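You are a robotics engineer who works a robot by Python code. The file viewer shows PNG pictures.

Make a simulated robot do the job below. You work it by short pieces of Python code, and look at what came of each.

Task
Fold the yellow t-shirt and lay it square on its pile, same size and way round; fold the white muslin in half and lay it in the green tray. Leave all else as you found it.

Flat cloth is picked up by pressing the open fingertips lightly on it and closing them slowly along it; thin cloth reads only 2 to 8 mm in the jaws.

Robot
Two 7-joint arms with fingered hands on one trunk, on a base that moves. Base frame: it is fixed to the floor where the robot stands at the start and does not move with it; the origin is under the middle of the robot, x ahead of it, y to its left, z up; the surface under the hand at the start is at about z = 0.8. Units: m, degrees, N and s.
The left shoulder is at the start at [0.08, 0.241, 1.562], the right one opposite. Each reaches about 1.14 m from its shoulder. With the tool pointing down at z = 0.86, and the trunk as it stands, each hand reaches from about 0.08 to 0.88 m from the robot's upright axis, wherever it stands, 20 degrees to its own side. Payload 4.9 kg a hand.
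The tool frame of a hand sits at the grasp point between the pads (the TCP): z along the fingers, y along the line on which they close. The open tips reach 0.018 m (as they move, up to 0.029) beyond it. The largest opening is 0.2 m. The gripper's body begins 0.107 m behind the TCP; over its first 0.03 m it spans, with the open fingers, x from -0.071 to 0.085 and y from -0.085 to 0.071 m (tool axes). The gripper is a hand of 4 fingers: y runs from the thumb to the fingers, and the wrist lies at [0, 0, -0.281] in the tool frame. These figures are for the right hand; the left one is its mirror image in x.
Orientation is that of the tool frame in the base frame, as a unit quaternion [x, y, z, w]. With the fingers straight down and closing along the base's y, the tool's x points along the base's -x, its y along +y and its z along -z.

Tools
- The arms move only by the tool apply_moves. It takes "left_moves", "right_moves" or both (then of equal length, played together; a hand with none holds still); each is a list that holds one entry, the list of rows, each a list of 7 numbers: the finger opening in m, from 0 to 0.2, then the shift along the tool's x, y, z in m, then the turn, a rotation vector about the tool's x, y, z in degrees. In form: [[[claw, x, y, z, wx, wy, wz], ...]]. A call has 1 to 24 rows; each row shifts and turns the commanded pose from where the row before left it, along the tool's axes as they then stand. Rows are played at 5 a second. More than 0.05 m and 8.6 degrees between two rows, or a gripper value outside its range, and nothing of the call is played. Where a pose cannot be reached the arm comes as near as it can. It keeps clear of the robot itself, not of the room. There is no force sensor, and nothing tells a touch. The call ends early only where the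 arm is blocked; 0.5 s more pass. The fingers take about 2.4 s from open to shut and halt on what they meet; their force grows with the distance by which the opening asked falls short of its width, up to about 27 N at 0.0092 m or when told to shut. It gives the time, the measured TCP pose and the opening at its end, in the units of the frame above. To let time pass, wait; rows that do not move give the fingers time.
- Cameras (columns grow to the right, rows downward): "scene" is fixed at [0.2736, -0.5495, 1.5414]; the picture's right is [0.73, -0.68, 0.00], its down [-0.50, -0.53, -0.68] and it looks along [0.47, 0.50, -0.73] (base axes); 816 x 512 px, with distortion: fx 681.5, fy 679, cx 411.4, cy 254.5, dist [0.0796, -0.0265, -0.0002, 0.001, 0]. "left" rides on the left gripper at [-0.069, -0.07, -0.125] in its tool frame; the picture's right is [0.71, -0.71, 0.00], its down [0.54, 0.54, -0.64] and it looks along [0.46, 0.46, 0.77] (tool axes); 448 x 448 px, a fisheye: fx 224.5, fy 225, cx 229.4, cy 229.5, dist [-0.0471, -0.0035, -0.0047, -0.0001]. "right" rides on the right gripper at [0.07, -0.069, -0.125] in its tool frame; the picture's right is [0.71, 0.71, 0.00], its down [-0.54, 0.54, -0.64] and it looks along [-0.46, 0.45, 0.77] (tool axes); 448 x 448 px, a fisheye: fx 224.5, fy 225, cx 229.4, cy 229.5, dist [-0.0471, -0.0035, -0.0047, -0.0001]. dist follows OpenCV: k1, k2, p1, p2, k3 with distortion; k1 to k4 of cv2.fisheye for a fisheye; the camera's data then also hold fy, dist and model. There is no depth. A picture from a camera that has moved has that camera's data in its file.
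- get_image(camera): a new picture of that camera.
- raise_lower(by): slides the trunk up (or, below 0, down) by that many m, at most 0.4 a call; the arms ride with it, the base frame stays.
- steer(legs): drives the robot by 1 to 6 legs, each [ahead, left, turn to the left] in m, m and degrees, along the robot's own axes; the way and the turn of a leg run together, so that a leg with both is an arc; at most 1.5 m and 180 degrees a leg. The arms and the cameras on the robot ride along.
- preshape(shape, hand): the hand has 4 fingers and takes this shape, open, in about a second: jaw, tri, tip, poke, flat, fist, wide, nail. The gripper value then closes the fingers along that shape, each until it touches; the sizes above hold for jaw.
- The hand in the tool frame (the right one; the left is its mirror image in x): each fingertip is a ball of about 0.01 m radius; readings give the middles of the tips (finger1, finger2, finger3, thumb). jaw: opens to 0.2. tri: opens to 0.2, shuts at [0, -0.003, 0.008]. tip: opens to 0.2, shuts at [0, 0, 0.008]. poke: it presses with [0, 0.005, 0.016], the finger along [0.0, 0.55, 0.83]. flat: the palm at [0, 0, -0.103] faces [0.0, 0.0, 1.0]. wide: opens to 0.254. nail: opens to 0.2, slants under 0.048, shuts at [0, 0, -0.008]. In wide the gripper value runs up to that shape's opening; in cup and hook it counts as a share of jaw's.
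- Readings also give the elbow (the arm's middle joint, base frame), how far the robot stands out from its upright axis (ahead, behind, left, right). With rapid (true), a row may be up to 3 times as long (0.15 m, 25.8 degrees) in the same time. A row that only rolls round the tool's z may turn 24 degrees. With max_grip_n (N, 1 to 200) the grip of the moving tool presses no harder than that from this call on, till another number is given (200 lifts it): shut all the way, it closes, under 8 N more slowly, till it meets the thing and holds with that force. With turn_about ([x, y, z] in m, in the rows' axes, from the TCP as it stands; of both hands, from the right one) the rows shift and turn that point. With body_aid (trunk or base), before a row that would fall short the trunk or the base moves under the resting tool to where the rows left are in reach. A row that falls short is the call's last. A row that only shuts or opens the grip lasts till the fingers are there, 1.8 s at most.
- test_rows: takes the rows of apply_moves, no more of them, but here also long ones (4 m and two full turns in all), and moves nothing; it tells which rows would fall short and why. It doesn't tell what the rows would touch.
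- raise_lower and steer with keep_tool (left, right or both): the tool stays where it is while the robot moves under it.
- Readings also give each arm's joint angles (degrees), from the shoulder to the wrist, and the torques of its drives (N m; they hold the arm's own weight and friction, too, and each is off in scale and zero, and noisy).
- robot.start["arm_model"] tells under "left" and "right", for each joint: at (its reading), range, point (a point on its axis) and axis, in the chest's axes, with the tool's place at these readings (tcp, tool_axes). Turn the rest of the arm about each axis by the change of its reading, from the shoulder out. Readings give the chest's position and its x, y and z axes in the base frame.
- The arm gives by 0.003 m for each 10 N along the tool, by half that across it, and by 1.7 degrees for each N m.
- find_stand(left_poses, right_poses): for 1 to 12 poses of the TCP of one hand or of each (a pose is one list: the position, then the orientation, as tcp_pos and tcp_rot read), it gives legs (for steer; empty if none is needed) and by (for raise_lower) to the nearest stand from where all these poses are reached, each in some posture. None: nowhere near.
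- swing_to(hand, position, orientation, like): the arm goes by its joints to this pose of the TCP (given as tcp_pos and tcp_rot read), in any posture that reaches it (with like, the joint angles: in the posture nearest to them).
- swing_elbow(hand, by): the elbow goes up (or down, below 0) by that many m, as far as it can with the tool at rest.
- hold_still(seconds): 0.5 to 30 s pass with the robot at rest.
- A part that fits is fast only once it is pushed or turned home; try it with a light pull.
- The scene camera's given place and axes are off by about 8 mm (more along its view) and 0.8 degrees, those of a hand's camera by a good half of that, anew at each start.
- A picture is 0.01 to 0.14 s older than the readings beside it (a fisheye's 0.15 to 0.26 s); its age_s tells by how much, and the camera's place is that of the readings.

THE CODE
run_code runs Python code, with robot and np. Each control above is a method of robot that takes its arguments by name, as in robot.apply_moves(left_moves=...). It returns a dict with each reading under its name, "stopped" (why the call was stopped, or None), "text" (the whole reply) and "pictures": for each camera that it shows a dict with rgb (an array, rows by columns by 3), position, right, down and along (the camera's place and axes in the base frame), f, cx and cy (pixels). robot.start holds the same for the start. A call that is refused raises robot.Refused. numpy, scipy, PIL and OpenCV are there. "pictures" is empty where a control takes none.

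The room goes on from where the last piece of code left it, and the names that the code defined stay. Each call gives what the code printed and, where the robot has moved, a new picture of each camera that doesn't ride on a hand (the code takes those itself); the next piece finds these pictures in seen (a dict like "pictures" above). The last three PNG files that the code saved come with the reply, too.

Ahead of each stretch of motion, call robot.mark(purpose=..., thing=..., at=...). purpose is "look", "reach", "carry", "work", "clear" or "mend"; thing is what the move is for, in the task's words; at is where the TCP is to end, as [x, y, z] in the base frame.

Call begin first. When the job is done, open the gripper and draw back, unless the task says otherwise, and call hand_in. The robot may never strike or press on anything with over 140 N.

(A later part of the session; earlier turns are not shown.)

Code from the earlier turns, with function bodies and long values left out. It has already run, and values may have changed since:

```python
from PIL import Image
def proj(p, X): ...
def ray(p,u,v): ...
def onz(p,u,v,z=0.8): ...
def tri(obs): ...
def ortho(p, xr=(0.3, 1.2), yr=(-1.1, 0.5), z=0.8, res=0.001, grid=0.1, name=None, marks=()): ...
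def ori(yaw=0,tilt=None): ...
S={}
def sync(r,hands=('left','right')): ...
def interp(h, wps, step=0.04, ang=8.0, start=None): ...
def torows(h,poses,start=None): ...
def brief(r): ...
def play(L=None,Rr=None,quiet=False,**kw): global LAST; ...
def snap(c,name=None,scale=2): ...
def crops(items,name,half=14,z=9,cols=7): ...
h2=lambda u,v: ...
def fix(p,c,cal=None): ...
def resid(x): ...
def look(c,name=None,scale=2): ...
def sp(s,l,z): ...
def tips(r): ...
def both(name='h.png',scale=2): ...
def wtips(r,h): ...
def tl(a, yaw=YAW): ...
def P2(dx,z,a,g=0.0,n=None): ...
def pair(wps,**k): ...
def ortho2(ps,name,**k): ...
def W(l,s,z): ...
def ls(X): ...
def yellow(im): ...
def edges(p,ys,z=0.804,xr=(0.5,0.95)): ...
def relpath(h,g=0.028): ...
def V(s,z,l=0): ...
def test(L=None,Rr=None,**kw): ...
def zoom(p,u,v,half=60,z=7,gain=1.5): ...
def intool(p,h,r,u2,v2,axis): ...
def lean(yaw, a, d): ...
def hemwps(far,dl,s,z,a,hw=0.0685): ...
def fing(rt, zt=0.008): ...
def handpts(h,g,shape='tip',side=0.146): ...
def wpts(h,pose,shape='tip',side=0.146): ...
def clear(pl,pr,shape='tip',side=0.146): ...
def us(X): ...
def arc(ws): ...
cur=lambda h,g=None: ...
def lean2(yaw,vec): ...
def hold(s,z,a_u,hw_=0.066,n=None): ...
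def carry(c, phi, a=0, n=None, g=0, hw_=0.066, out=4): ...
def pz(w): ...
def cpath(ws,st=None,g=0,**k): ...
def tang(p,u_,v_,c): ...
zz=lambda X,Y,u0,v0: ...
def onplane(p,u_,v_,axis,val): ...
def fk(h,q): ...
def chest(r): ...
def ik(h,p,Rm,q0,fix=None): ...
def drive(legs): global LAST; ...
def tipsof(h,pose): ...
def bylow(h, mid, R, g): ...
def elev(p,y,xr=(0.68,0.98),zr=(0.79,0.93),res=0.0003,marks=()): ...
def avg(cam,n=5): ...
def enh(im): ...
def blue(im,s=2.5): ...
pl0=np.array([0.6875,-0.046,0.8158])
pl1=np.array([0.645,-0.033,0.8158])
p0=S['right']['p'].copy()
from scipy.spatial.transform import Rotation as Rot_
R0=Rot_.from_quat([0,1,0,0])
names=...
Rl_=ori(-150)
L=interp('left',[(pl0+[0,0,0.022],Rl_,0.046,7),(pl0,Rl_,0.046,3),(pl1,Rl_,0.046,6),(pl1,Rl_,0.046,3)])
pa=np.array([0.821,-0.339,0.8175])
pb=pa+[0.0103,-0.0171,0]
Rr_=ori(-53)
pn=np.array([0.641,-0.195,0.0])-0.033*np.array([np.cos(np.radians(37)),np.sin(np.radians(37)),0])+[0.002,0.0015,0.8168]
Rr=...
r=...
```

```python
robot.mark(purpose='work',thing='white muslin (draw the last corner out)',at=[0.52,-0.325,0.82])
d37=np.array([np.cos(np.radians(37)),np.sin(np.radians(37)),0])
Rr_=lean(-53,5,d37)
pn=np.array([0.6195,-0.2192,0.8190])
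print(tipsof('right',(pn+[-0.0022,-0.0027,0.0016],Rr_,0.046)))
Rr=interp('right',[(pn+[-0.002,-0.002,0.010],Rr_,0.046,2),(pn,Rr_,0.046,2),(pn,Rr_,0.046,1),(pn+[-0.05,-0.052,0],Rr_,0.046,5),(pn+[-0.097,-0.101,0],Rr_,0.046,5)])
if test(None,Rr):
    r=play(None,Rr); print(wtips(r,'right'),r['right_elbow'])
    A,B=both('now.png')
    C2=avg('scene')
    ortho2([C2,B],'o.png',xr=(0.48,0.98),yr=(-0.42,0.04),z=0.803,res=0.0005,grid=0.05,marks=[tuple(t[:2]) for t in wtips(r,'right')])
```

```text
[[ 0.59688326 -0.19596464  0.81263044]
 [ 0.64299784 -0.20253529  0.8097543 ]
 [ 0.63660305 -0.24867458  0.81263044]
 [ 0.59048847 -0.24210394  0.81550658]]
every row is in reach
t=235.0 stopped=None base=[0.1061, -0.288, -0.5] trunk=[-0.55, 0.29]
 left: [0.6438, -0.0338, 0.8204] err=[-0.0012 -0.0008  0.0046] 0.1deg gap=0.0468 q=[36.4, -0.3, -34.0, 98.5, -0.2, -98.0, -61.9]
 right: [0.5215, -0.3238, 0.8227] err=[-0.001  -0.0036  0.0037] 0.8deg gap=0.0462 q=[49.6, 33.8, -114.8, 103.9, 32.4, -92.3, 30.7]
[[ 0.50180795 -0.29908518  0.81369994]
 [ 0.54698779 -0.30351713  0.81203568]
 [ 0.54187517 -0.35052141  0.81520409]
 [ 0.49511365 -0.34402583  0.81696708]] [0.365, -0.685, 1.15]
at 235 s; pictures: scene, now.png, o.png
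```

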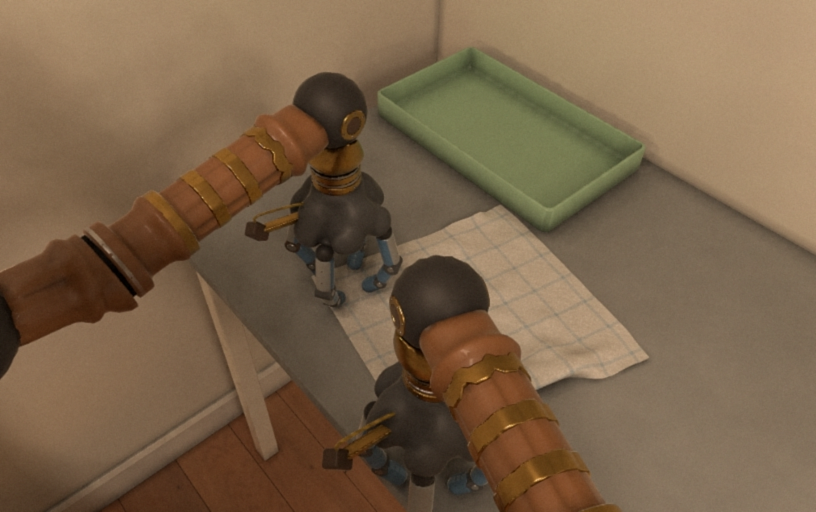

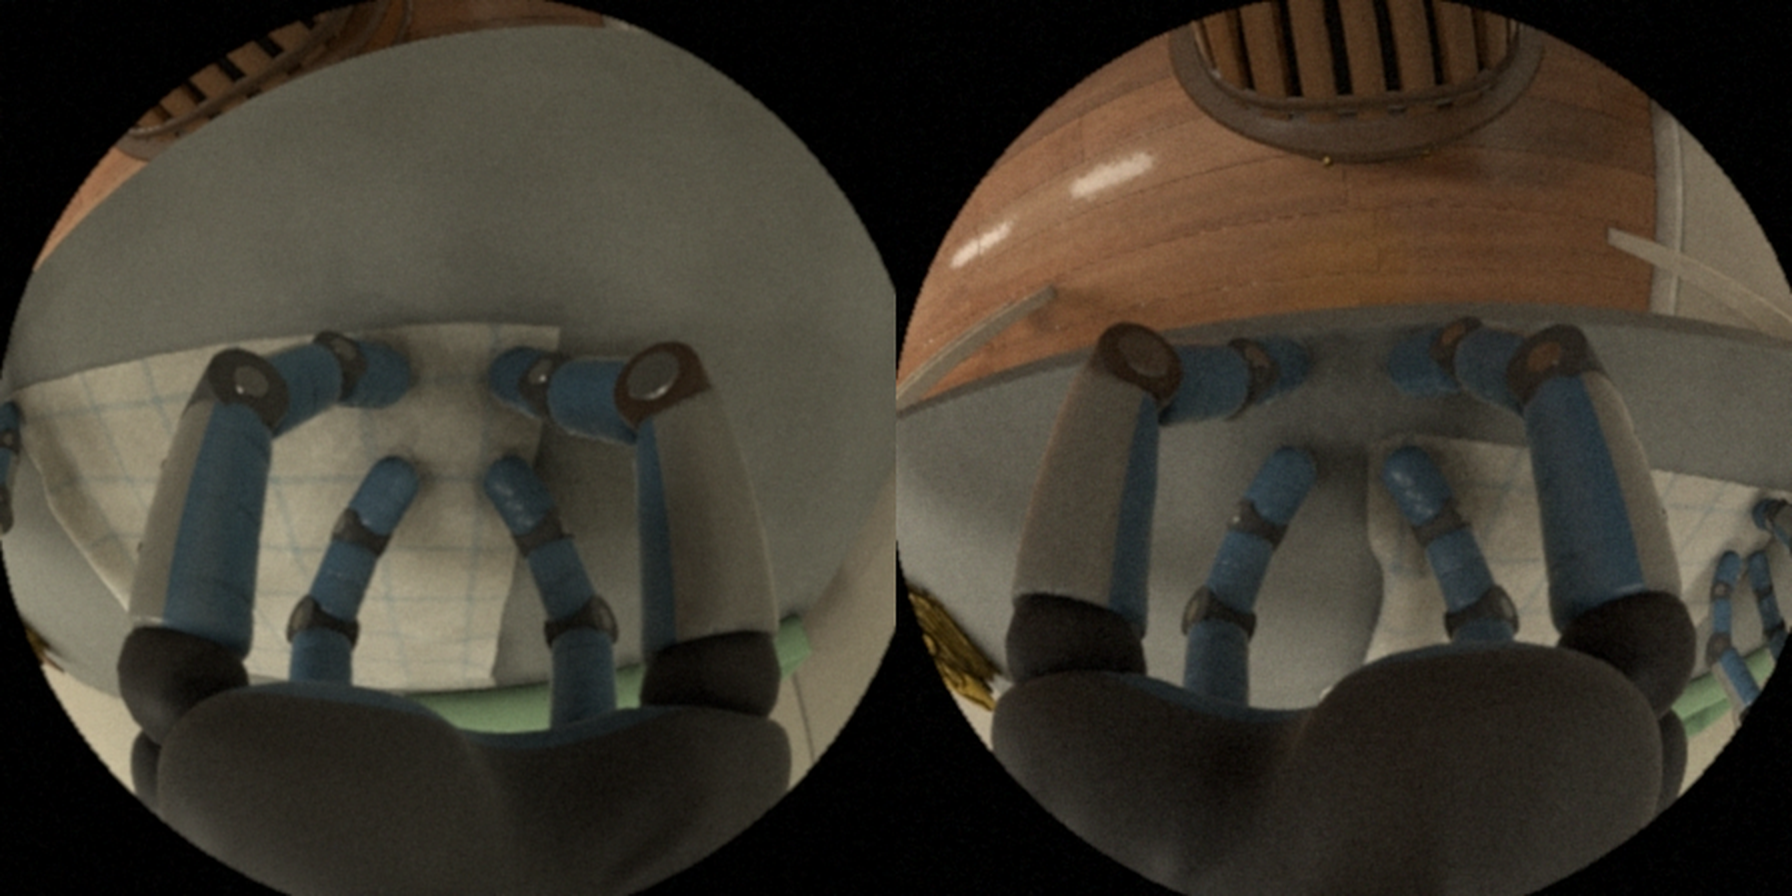

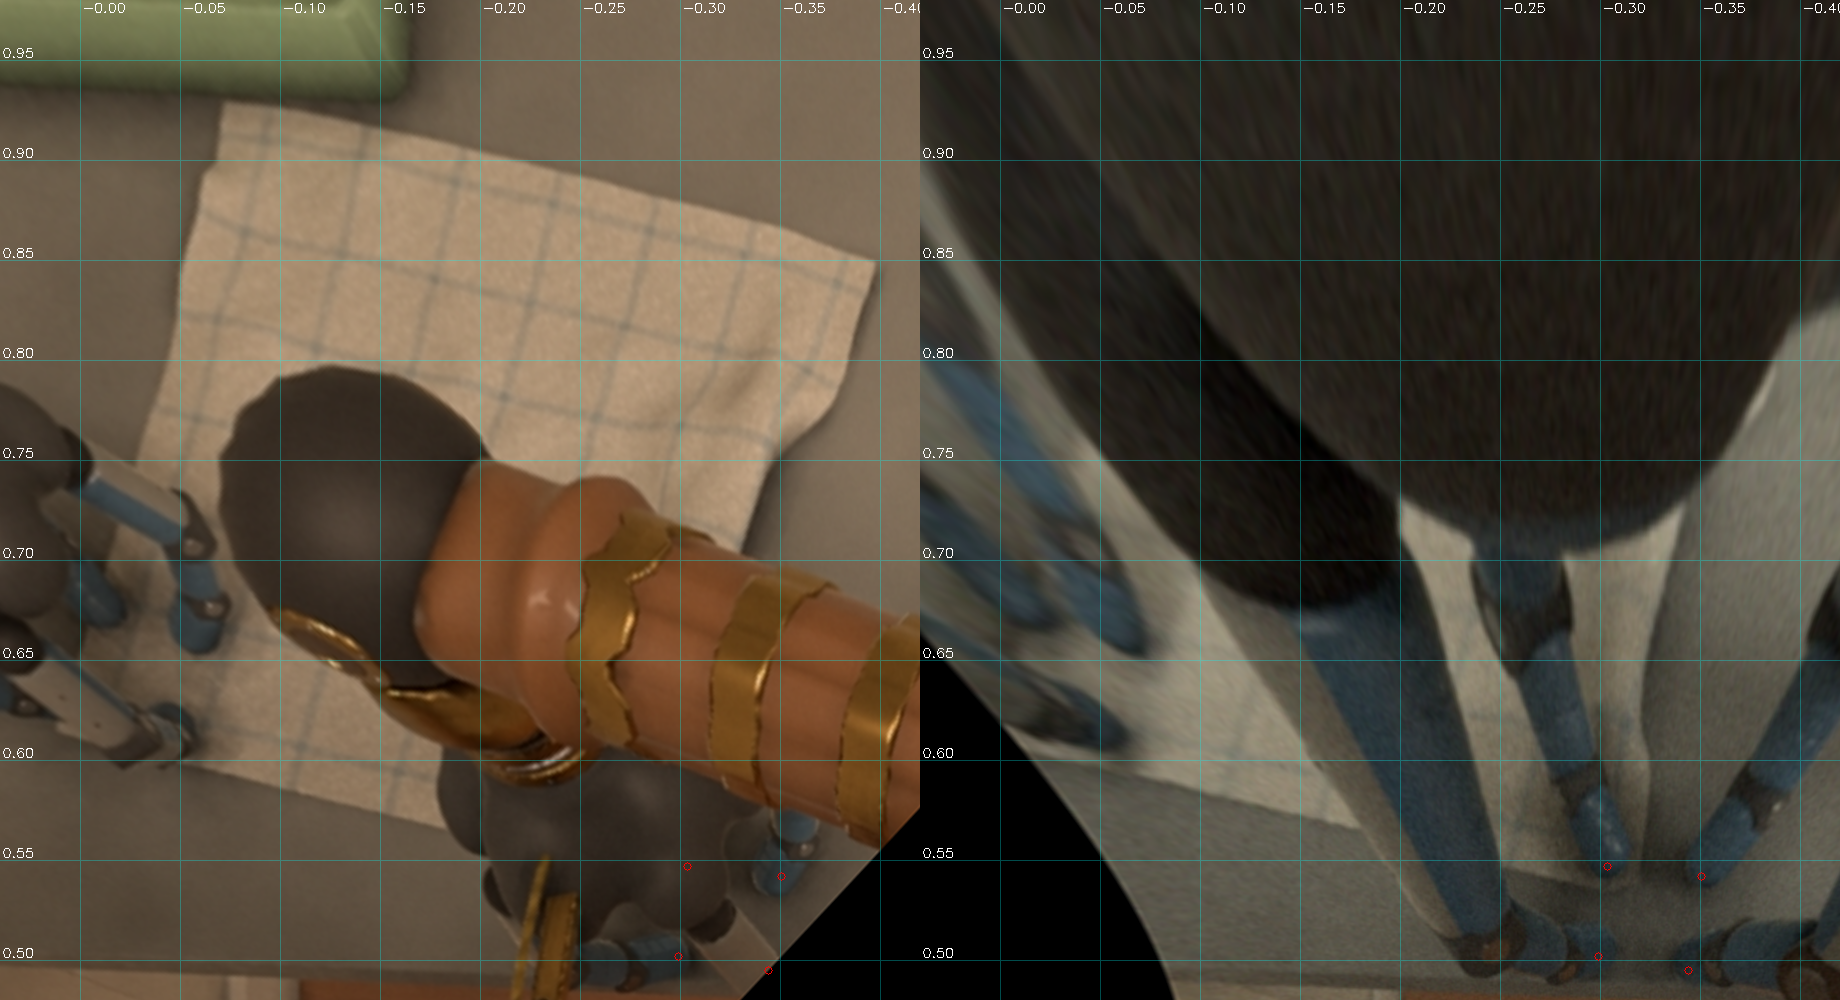

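```python
robot.mark(purpose='reach',thing='white muslin (ends of the middle line)',at=[0.695,-0.345,0.92])
YM=-94
hl=np.array([0.772,-0.035,0.92]); hr=np.array([0.695,-0.352,0.92])
L=interp('left',[(S['left']['p']+[0,0,0.025],S['left']['R'],0.046,2),(hl,ori(YM),0.08,7)])
Rr=interp('right',[(S['right']['p']+[0,0,0.025],S['right']['R'],0.046,2),(hr,ori(YM),0.08,7)])
print(clear(L,Rr,shape='jaw').min(), clear([(hl,ori(YM),0.2)],[(hr,ori(YM),0.2)],shape='tip'))
if test(L,Rr):
    r=play(L,Rr); print(r['left_elbow'],r['right_elbow'])
    for h in ('left','right'):
        r=robot.preshape(shape='tip',hand=h); S[h]['g']=0.2; LAST=r
    print(r['left_fingertips'],r['right_fingertips'],r['left_finger_gap'])
    A=avg('left'); B=avg('right'); C2=avg('scene')
    Image.fromarray(np.hstack([A['rgb'],B['rgb']])).resize((1792,896),Image.LANCZOS).save('now.png')
    ortho2([A,B],'o.png',xr=(0.5,0.96),yr=(-0.42,0.04),z=0.803,res=0.0005,grid=0.05)
    ortho(C2,xr=(0.5,0.96),yr=(-0.42,0.04),z=0.803,res=0.0005,grid=0.05,name='o2.png')
```

```text
0.146 [0.041]
every row is in reach
t=237.9 stopped=None base=[0.1061, -0.288, -0.5] trunk=[-0.55, 0.29]
 left: [0.7714, -0.0361, 0.923] err=[-0.0006 -0.0011  0.003 ] 0.2deg gap=0.08 q=[27.1, 19.8, -33.3, 90.8, 11.3, -106.9, 4.3]
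 right: [0.6949, -0.355, 0.921] err=[-0.0001 -0.003   0.001 ] 0.4deg gap=0.0798 q=[38.6, 33.6, -83.2, 98.2, 33.8, -100.4, 53.5]
[0.363, 0.015, 1.123] [0.407, -0.656, 1.162]
[[-0.1442, -0.0001, -0.0115], [-0.0003, 0.1101, 0.0078], [0.1441, -0.0002, -0.0117], [0.0003, -0.1085, 0.0081]] [[0.1424, 0.0, -0.0106], [-0.0001, 0.1085, 0.0089], [-0.1418, 0.0007, -0.0096], [-0.0004, -0.1096, 0.0088]] 0.1991
at 240 s; pictures: scene, now.png, o.png, o2.png
```

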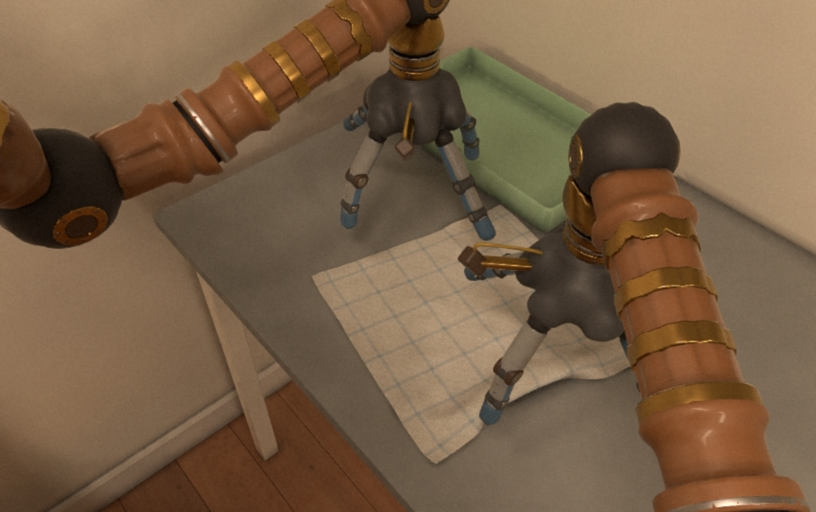

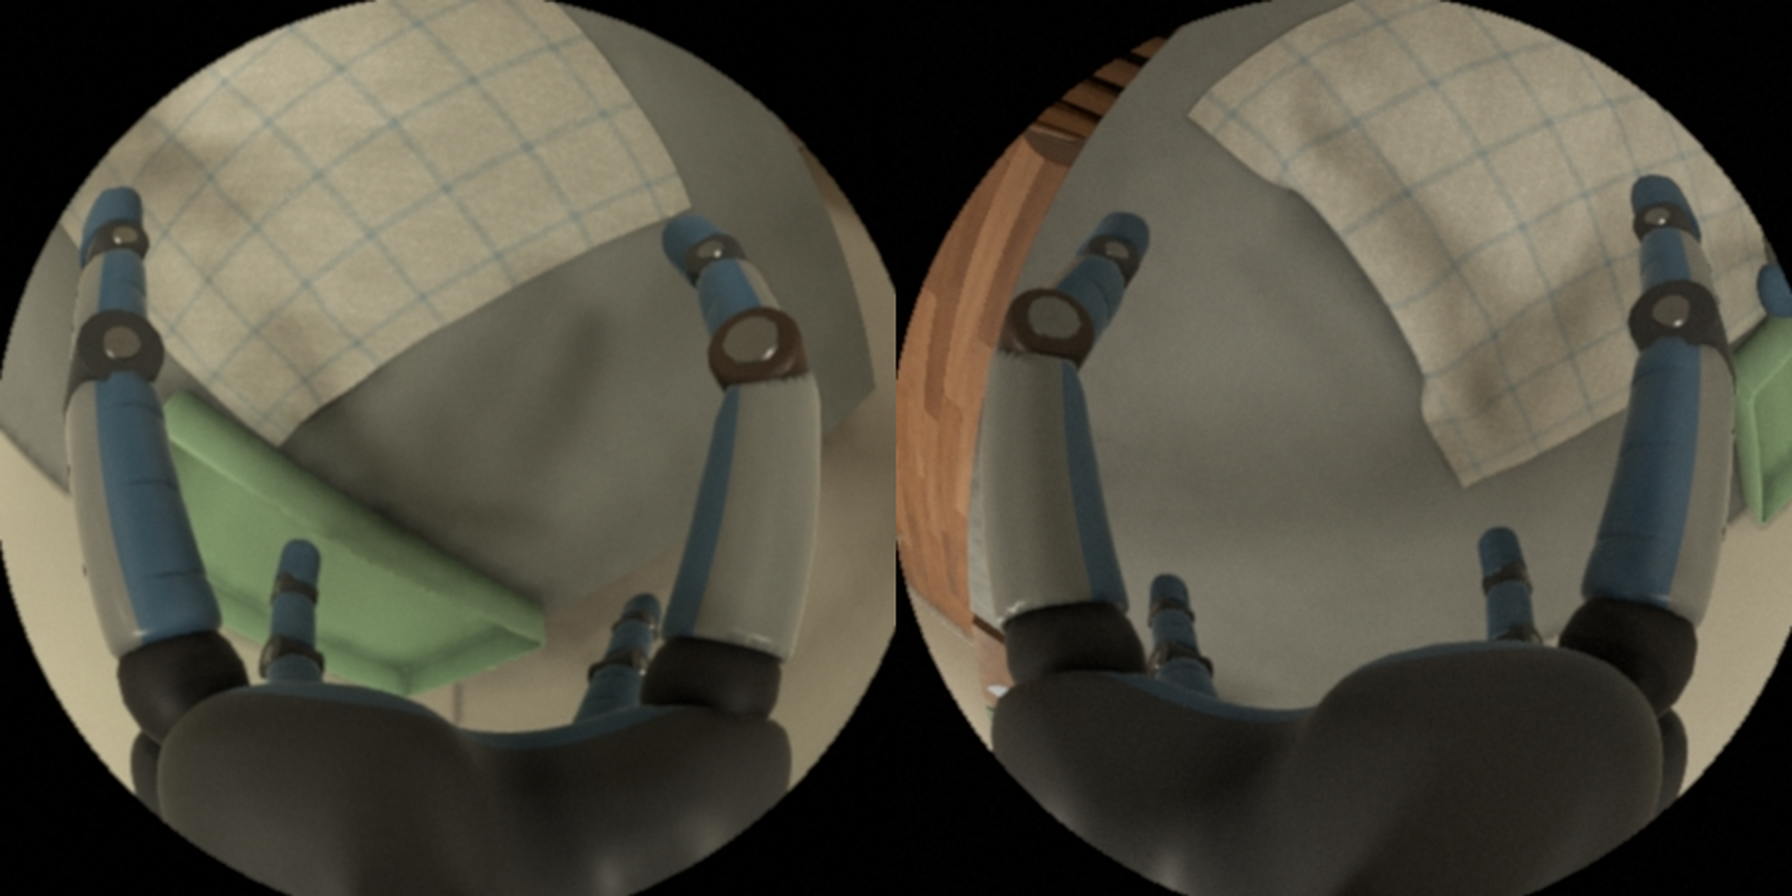

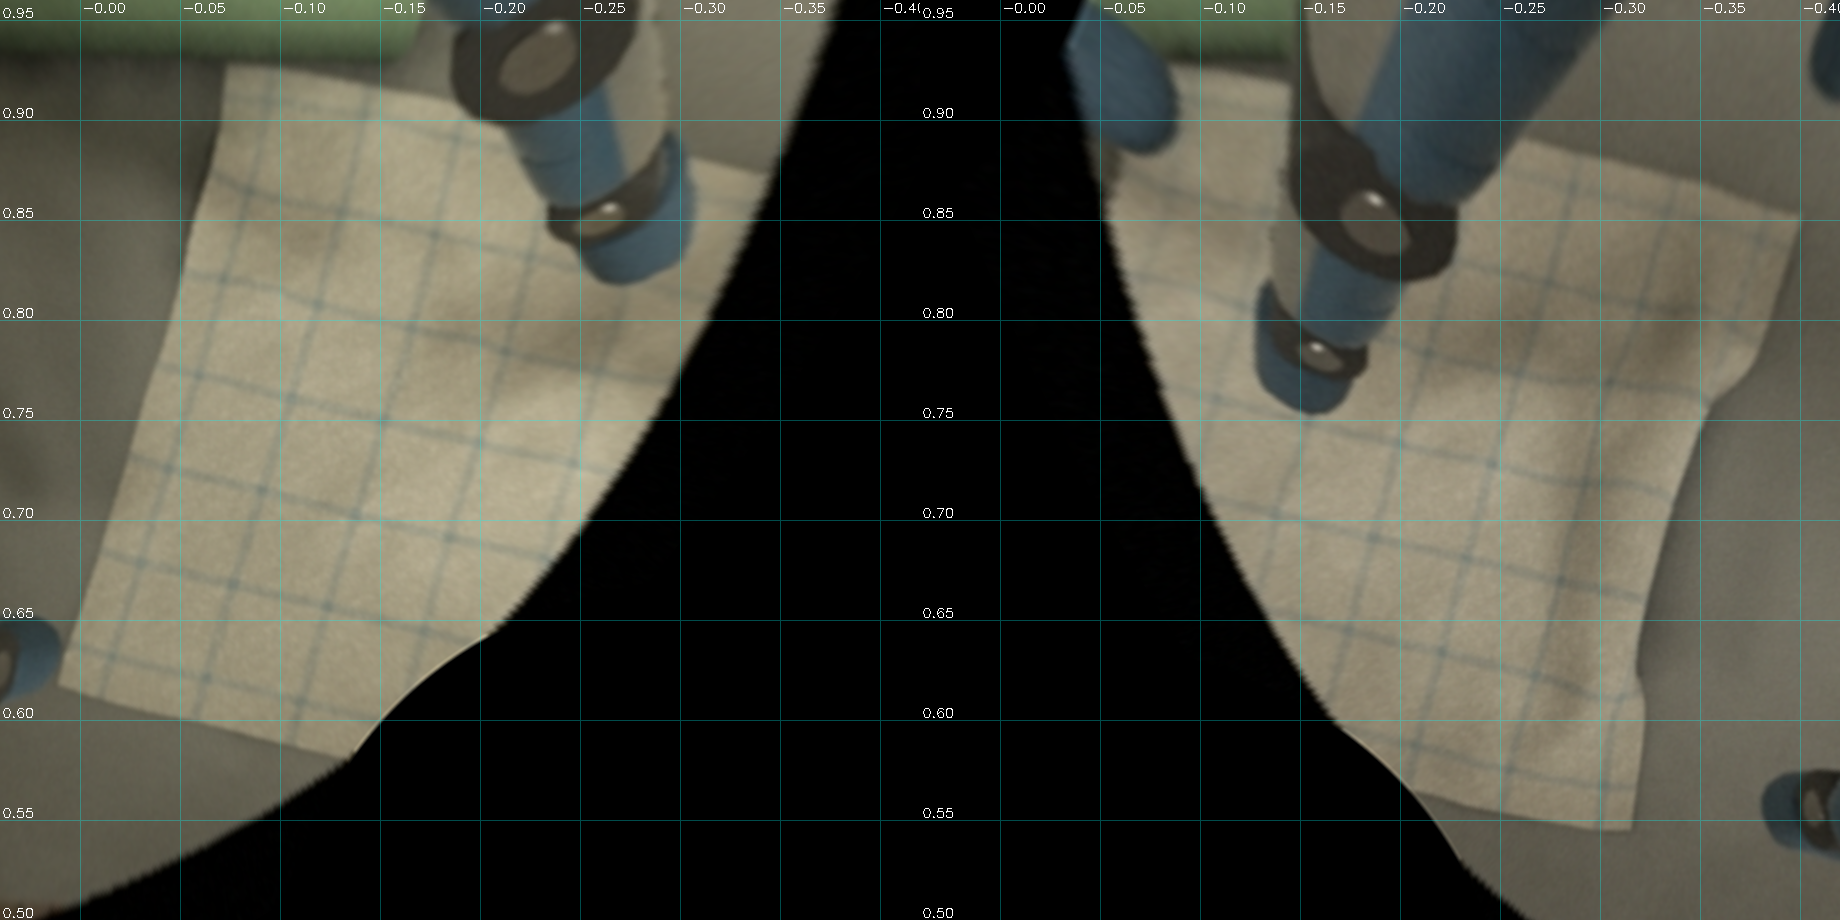

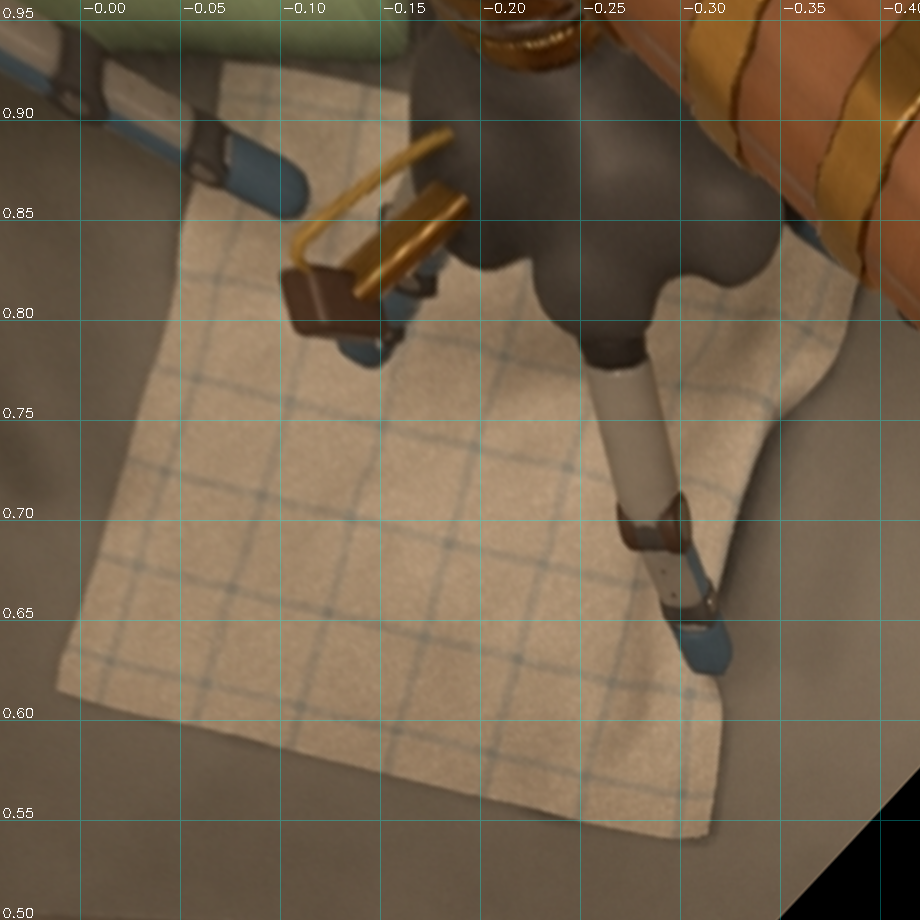

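```python
Image.fromarray(np.hstack([np.asarray(zoom(B,225,150,half=100,z=5,gain=1.5)),np.asarray(zoom(C2,540,390,half=100,z=5,gain=1.5))])).save('z.png')
cs={'NL':onz(A,*h2(691,205),0.802),'FL':onz(A,*h2(282,445),0.802),'NR':onz(B,*h2(1187-896,116),0.802),'FR':onz(B,*h2(1465-896,487),0.802)}
print(cs)
print('NL',tri([(A,*h2(691,205)),(C2,312.5,276.5)]),'NR',tri([(B,*h2(1187-896,116)),(C2,434,463.5)]))
for a,b in (('NL','FL'),('NR','FR'),('NL','NR'),('FL','FR')): print(a,b,np.linalg.norm(cs[a]-cs[b]),(cs[a]+cs[b])/2)
for uv in [(655,181),(575,218),(500,257),(424,299),(357,345),(305,389)]: print(onz(A,*h2(*uv),0.802))
```

```text
{'NL': array([0.61698685, 0.01117333, 0.802     ]), 'FL': array([ 0.9248334 , -0.07121612,  0.802     ]), 'NR': array([ 0.54546845, -0.31580318,  0.802     ]), 'FR': array([ 0.85353099, -0.39995814,  0.802     ])}
NL (array([0.616818  , 0.01132677, 0.80116146]), array([0.0002, 0.0002])) NR (array([ 0.54376385, -0.31388755,  0.80103828]), array([0.0024, 0.0024]))
NL FL 0.31868090688182626 [ 0.77091013 -0.0300214   0.802     ]
NR FR 0.319350248319781 [ 0.69949972 -0.35788066  0.802     ]
NL NR 0.33470661374644106 [ 0.58122765 -0.15231493  0.802     ]
FL FR 0.3363857203386657 [ 0.88918219 -0.23558713  0.802     ]
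[ 0.62631795 -0.01436195  0.802     ]
[ 0.67942021 -0.02891161  0.802     ]
[ 0.72589252 -0.04229846  0.802     ]
[ 0.77326213 -0.05741536  0.802     ]
[ 0.822389   -0.07046454  0.802     ]
[ 0.87109535 -0.08053289  0.802     ]
at 240 s; pictures: z.png
```

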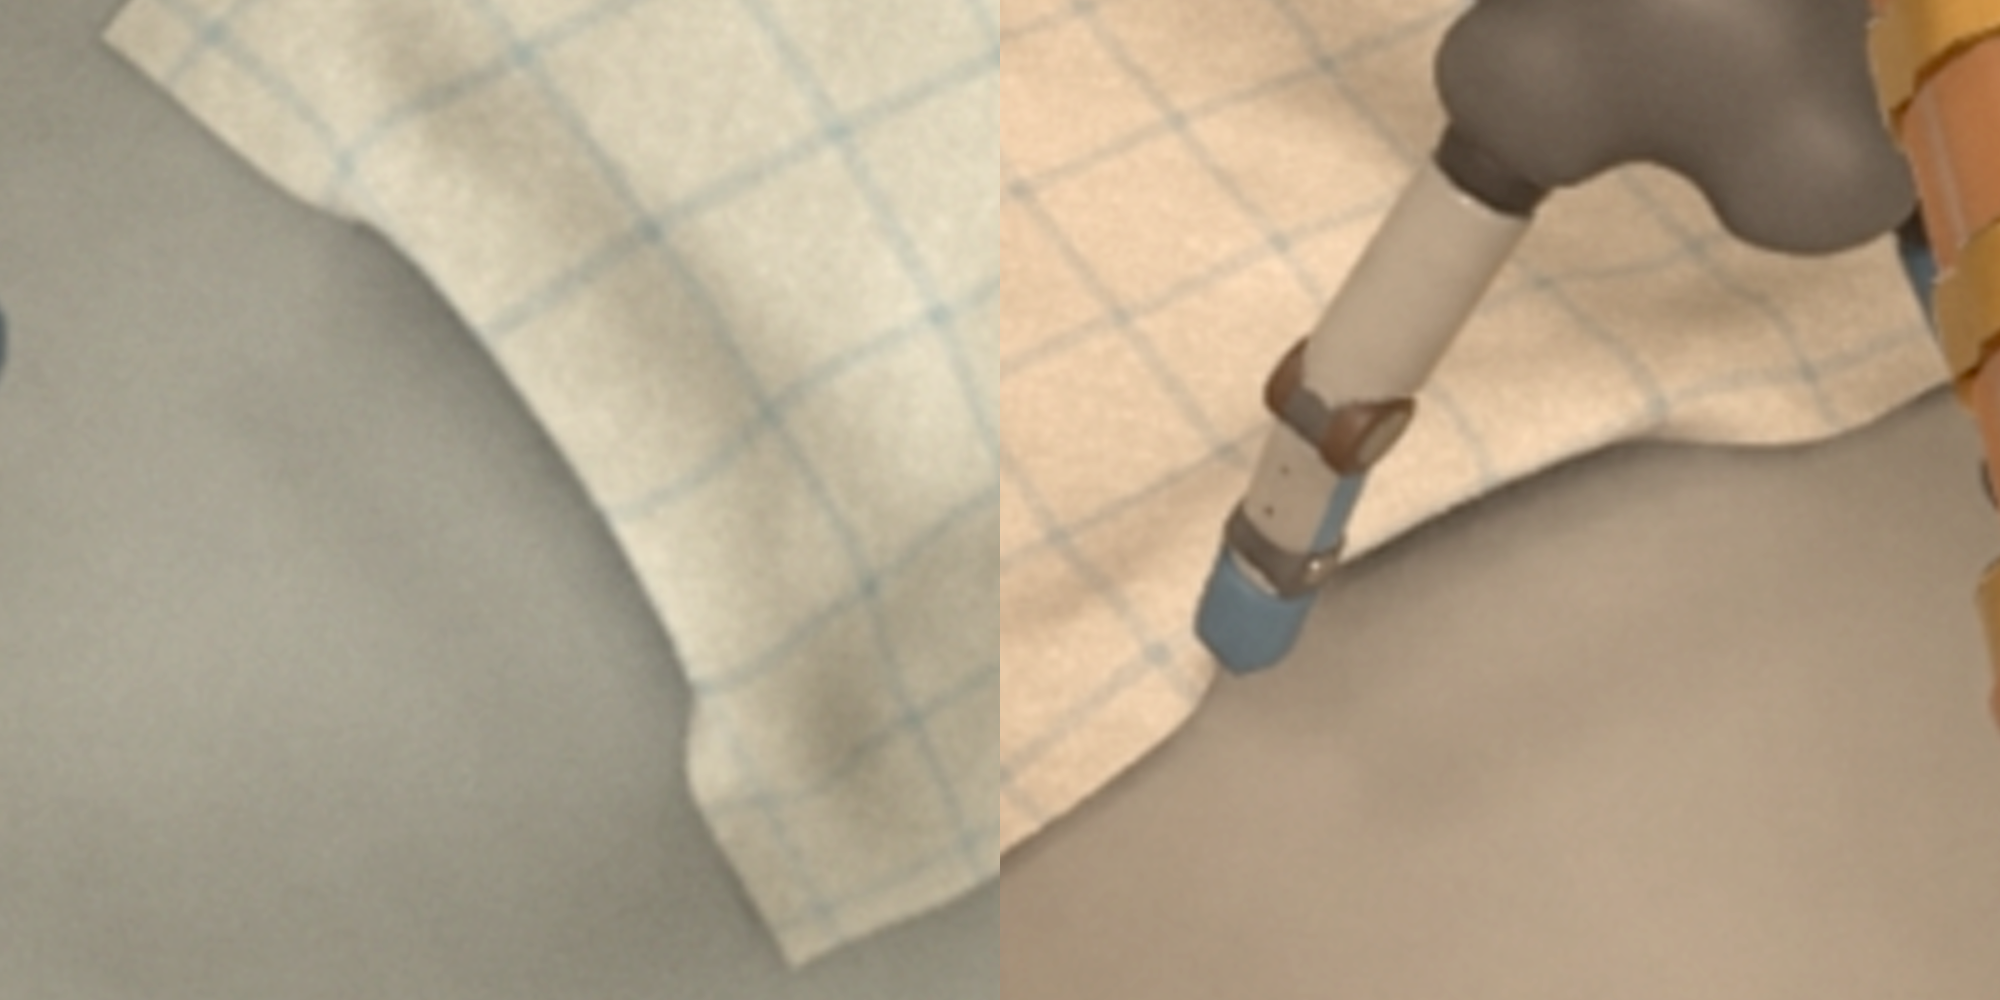

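```python
robot.mark(purpose='reach',thing='white muslin (left end of the middle line)',at=[0.767,-0.048,0.817])
pl_=np.array([0.7668,-0.0474,0.8152]); Rl_=ori(-99)
L=interp('left',[(pl_+[0,0,0.05],Rl_,0.11,5),(pl_+[0,0,0.012],Rl_,0.048,4),(pl_,Rl_,0.048,3),(pl_,Rl_,0.048,1),(pl_,Rl_,0.010,8),(pl_-[0,0,0.001],Rl_,0.0,2),(pl_-[0,0,0.001],Rl_,0.0,1)])
Rr=interp('right',[(S['right']['p'].copy(),S['right']['R'],0.048,9),(S['right']['p'].copy(),S['right']['R'],0.048,len(L)-9)])
print(len(L),clear(L,Rr,shape='tip').min())
if test(L,Rr):
    r=play(L,Rr); print(wtips(r,'left'))
    A,B=both('now.png')
```

```text
24 0.037
every row is in reach
STOPPED t: 245.0
left_tcp_pos: [0.768, -0.048, 0.8193]
left_tcp_rot: [0.759, 0.651, 0.005, 0.003]
left_finger_gap: 0.0111
left_shape: tip
left_fingertips: [[-0.1158, -0.0005, 0.006], [0.0002, -0.0004, 0.0007], [0.1164, -0.0009, 0.0061], [0.0008, -0.0162, 0.006]]
left_joint angles: [25.9, 17.5, -34.2, 79.4, 9.5, -92.9, -0.6]
left_joint torques: [-0.22, 13.88, 3.01, 9.1, -0.03, -0.18, -0.25]
left_elbow: [0.348, 0.003, 1.115]
right_tcp_pos: [0.6946, -0.355, 0.9209]
right_tcp_rot: [0.729, 0.685, 0.0, 0.0]
right_finger_gap: 0.0485
right_shape: tip
right_fingertips: [[0.1465, -0.0005, -0.0126], [-0.0003, 0.0328, 0.0085], [-0.146, 0.0006, -0.0129], [-0.0007, -0.0337, 0.009]]
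right_joint angles: [38.6, 33.6, -83.2, 98.2, 33.8, -100.4, 53.5]
right_joint torques: [-1.15, 18.81, 7.25, 10.3, 0.1, -0.14, -0.02]
right_elbow: [0.407, -0.656, 1.162]
left joints allow a turn about the tool's z of: [210.0, -180.0]
right joints allow a turn about the tool's z of: [140.0, -260.0]
trunk travel left (down, up): [-0.55, 0.29]
robot x, y, heading: [0.1061, -0.288, -0.5]
stands out: [0.73, 0.3, 0.37, 0.45]
chest position: [0.1127, -0.2886, 1.5316]
chest axes: [[1.0, -0.0052, -0.004], [0.0052, 1.0, -0.0002], [0.004, 0.0002, 1.0]]
stopped in row 22 (left hand): the arm was blocked; the commanded pose is now the measured one
t=245.0 stopped=stopped in row 22 (left hand): the arm was blocked; the commanded pose is now the measured one base=[0.1061, -0.288, -0.5] trunk=[-0.55, 0.29]
 left: [0.768, -0.048, 0.8193] err=[ 0.0012 -0.0006  0.0051] 0.7deg gap=0.0111 q=[25.9, 17.5, -34.2, 79.4, 9.5, -92.9, -0.6]
 right: [0.6946, -0.355, 0.9209] err=[-0.0004 -0.003   0.0009] 0.4deg gap=0.0485 q=[38.6, 33.6, -83.2, 98.2, 33.8, -100.4, 53.5]
Traceback (most recent call last):
  File "code110", line 7, in <module>
    r=play(L,Rr); print(wtips(r,'left'))
  File "code3", line 52, in play
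    print('STOPPED',r['text']); brief(r); sync(r,tuple(P)); raise RuntimeError('stopped')
                                                            ^^^^^^^^^^^^^^^^^^^^^^^^^^^^^
RuntimeError: stopped
at 245 s; pictures: scene
```

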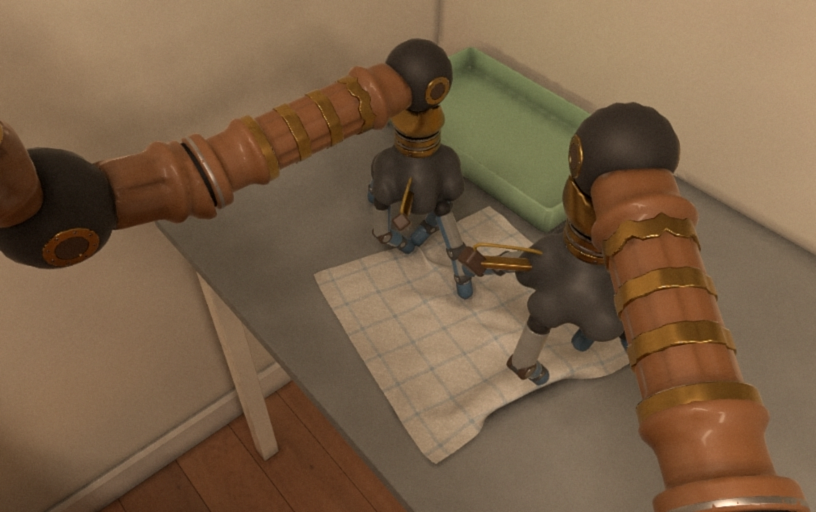

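```python
r=LAST
print(S['left']['p'],S['left']['g'],wtips(r,'left'))
A=avg('left'); B=avg('right'); C2=avg('scene')
Image.fromarray(np.hstack([A['rgb'],B['rgb']])).resize((1792,896),Image.LANCZOS).save('now.png')
Image.fromarray(np.hstack([np.asarray(zoom(A,224,200,half=50,z=9,gain=1.7)),np.asarray(zoom(C2,420,255,half=50,z=9,gain=1.5))])).save('z.png')
ortho(C2,xr=(0.5,0.96),yr=(-0.42,0.04),z=0.803,res=0.0005,grid=0.05,name='o2.png')
```

```text
[ 0.768  -0.048   0.8193] 0.0 [[ 0.74994119 -0.16236084  0.81286823]
 [ 0.76764319 -0.04774004  0.81859636]
 [ 0.78490571  0.06719074  0.81361931]
 [ 0.75218081 -0.0447302   0.8131241 ]]
at 245 s; pictures: now.png, z.png, o2.png
```

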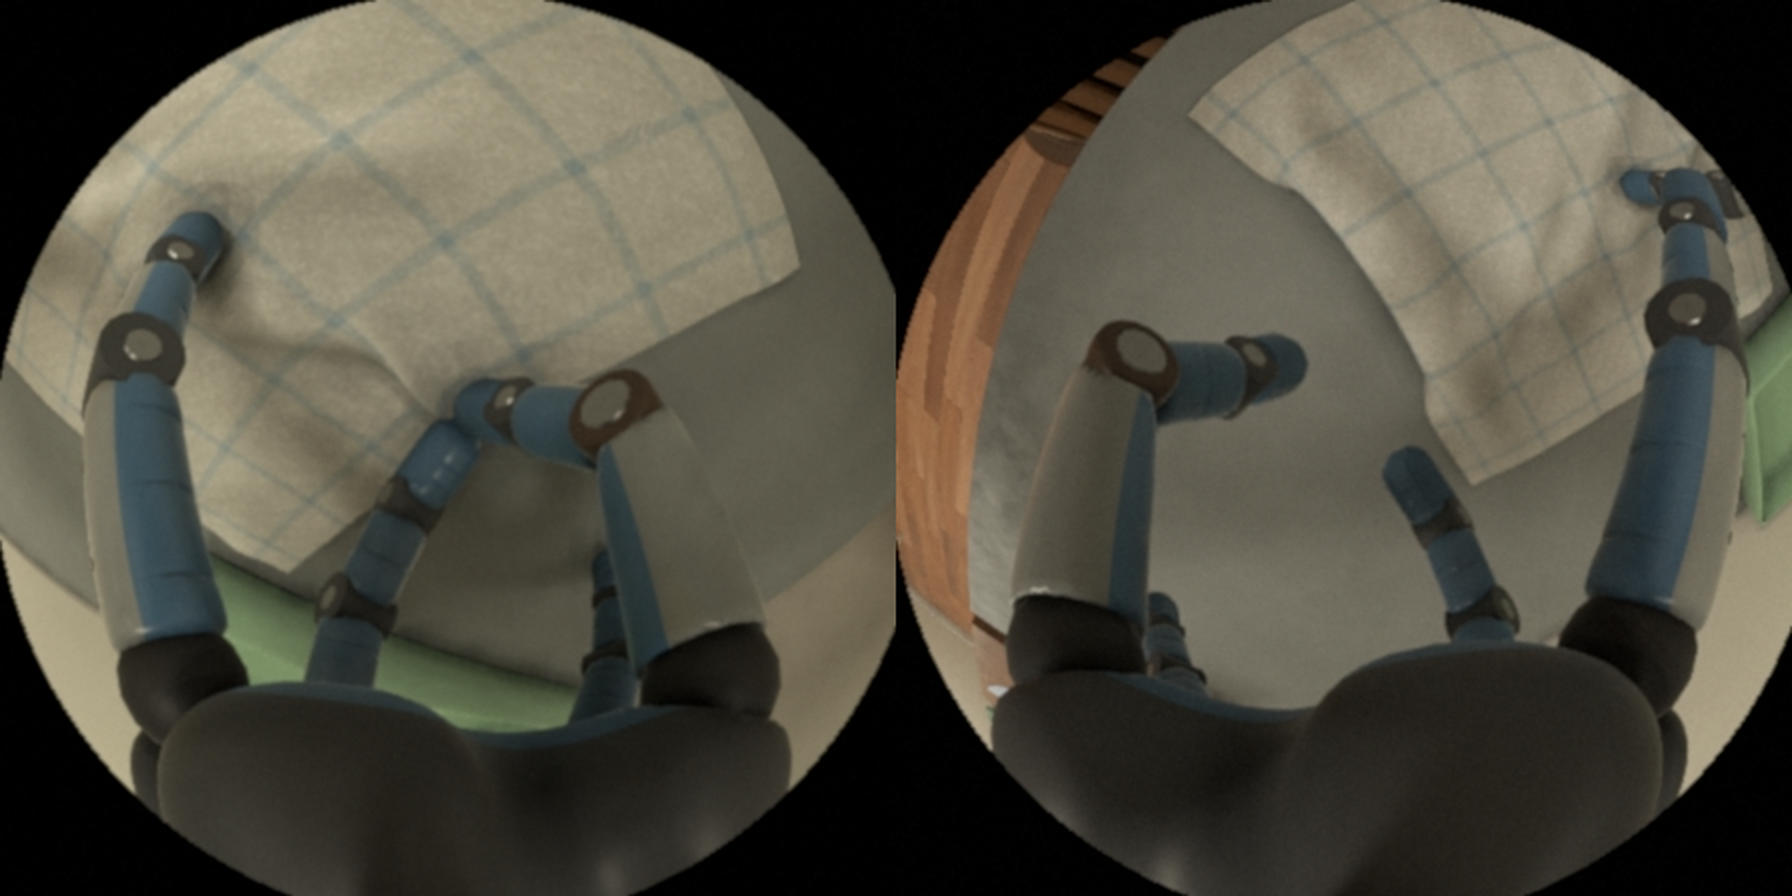

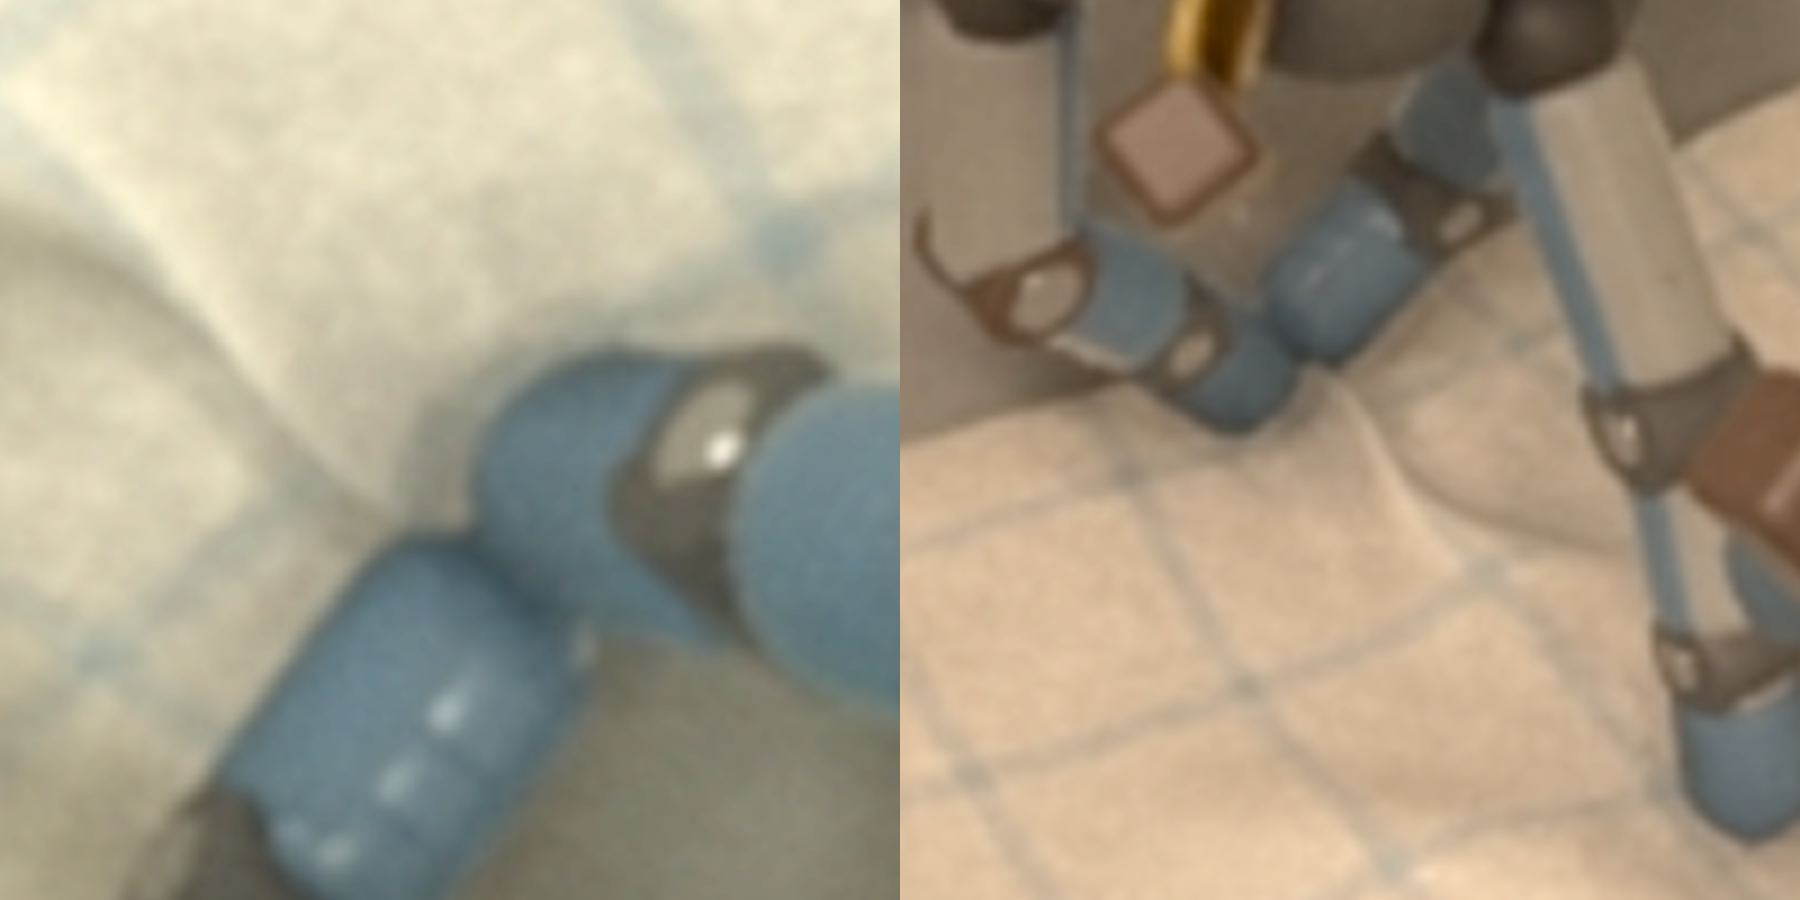

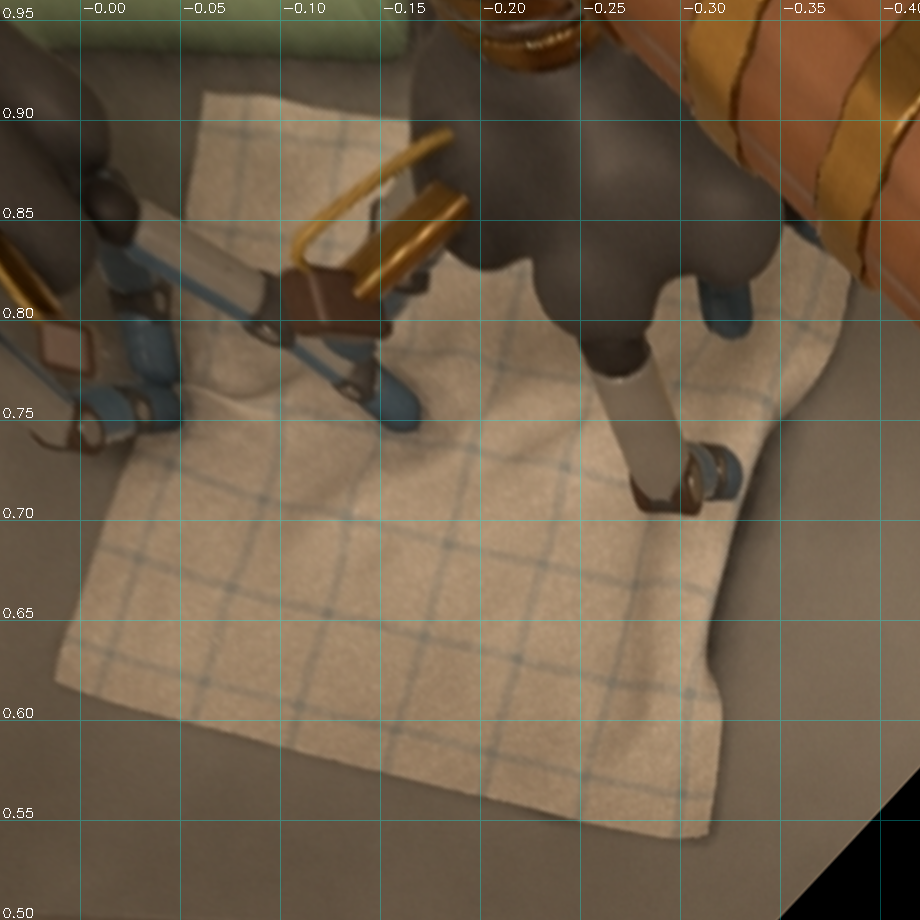

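```python
robot.mark(purpose='work',thing='white muslin (draw the curled edge out)',at=[0.768,-0.012,0.84])
Rl_=ori(-99)
L=interp('left',[(S['left']['p'].copy(),Rl_,0.0,1),(np.array([0.768,-0.046,0.833]),Rl_,0.0,2),(np.array([0.771,-0.012,0.836]),Rl_,0.0,4)])
r=play(L,None); print(wtips(r,'left'))
A=avg('left'); B=avg('right'); C2=avg('scene')
Image.fromarray(np.hstack([A['rgb'],B['rgb']])).resize((1792,896),Image.LANCZOS).save('now.png')
ortho2([C2,B],'o.png',xr=(0.5,0.96),yr=(-0.41,0.06),z=0.803,res=0.0005,grid=0.05)
```

```text
t=246.8 stopped=None base=[0.1061, -0.288, -0.5] trunk=[-0.55, 0.29]
 left: [0.7704, -0.0114, 0.8351] err=[-0.0006  0.0006 -0.0009] 0.2deg gap=0.0105 q=[28.3, 18.3, -32.7, 80.2, 9.8, -95.5, -4.3]
 right: [0.6946, -0.3549, 0.921] err=[0.     0.0001 0.0001] 0.0deg gap=0.0485 q=[38.6, 33.6, -83.2, 98.2, 33.8, -100.4, 53.5]
[[ 0.75226973 -0.125773    0.8291    ]
 [ 0.77056721 -0.01162813  0.8342    ]
 [ 0.78723798  0.10377922  0.829     ]
 [ 0.75521011 -0.00885694  0.829     ]]
at 247 s; pictures: scene, now.png, o.png
```

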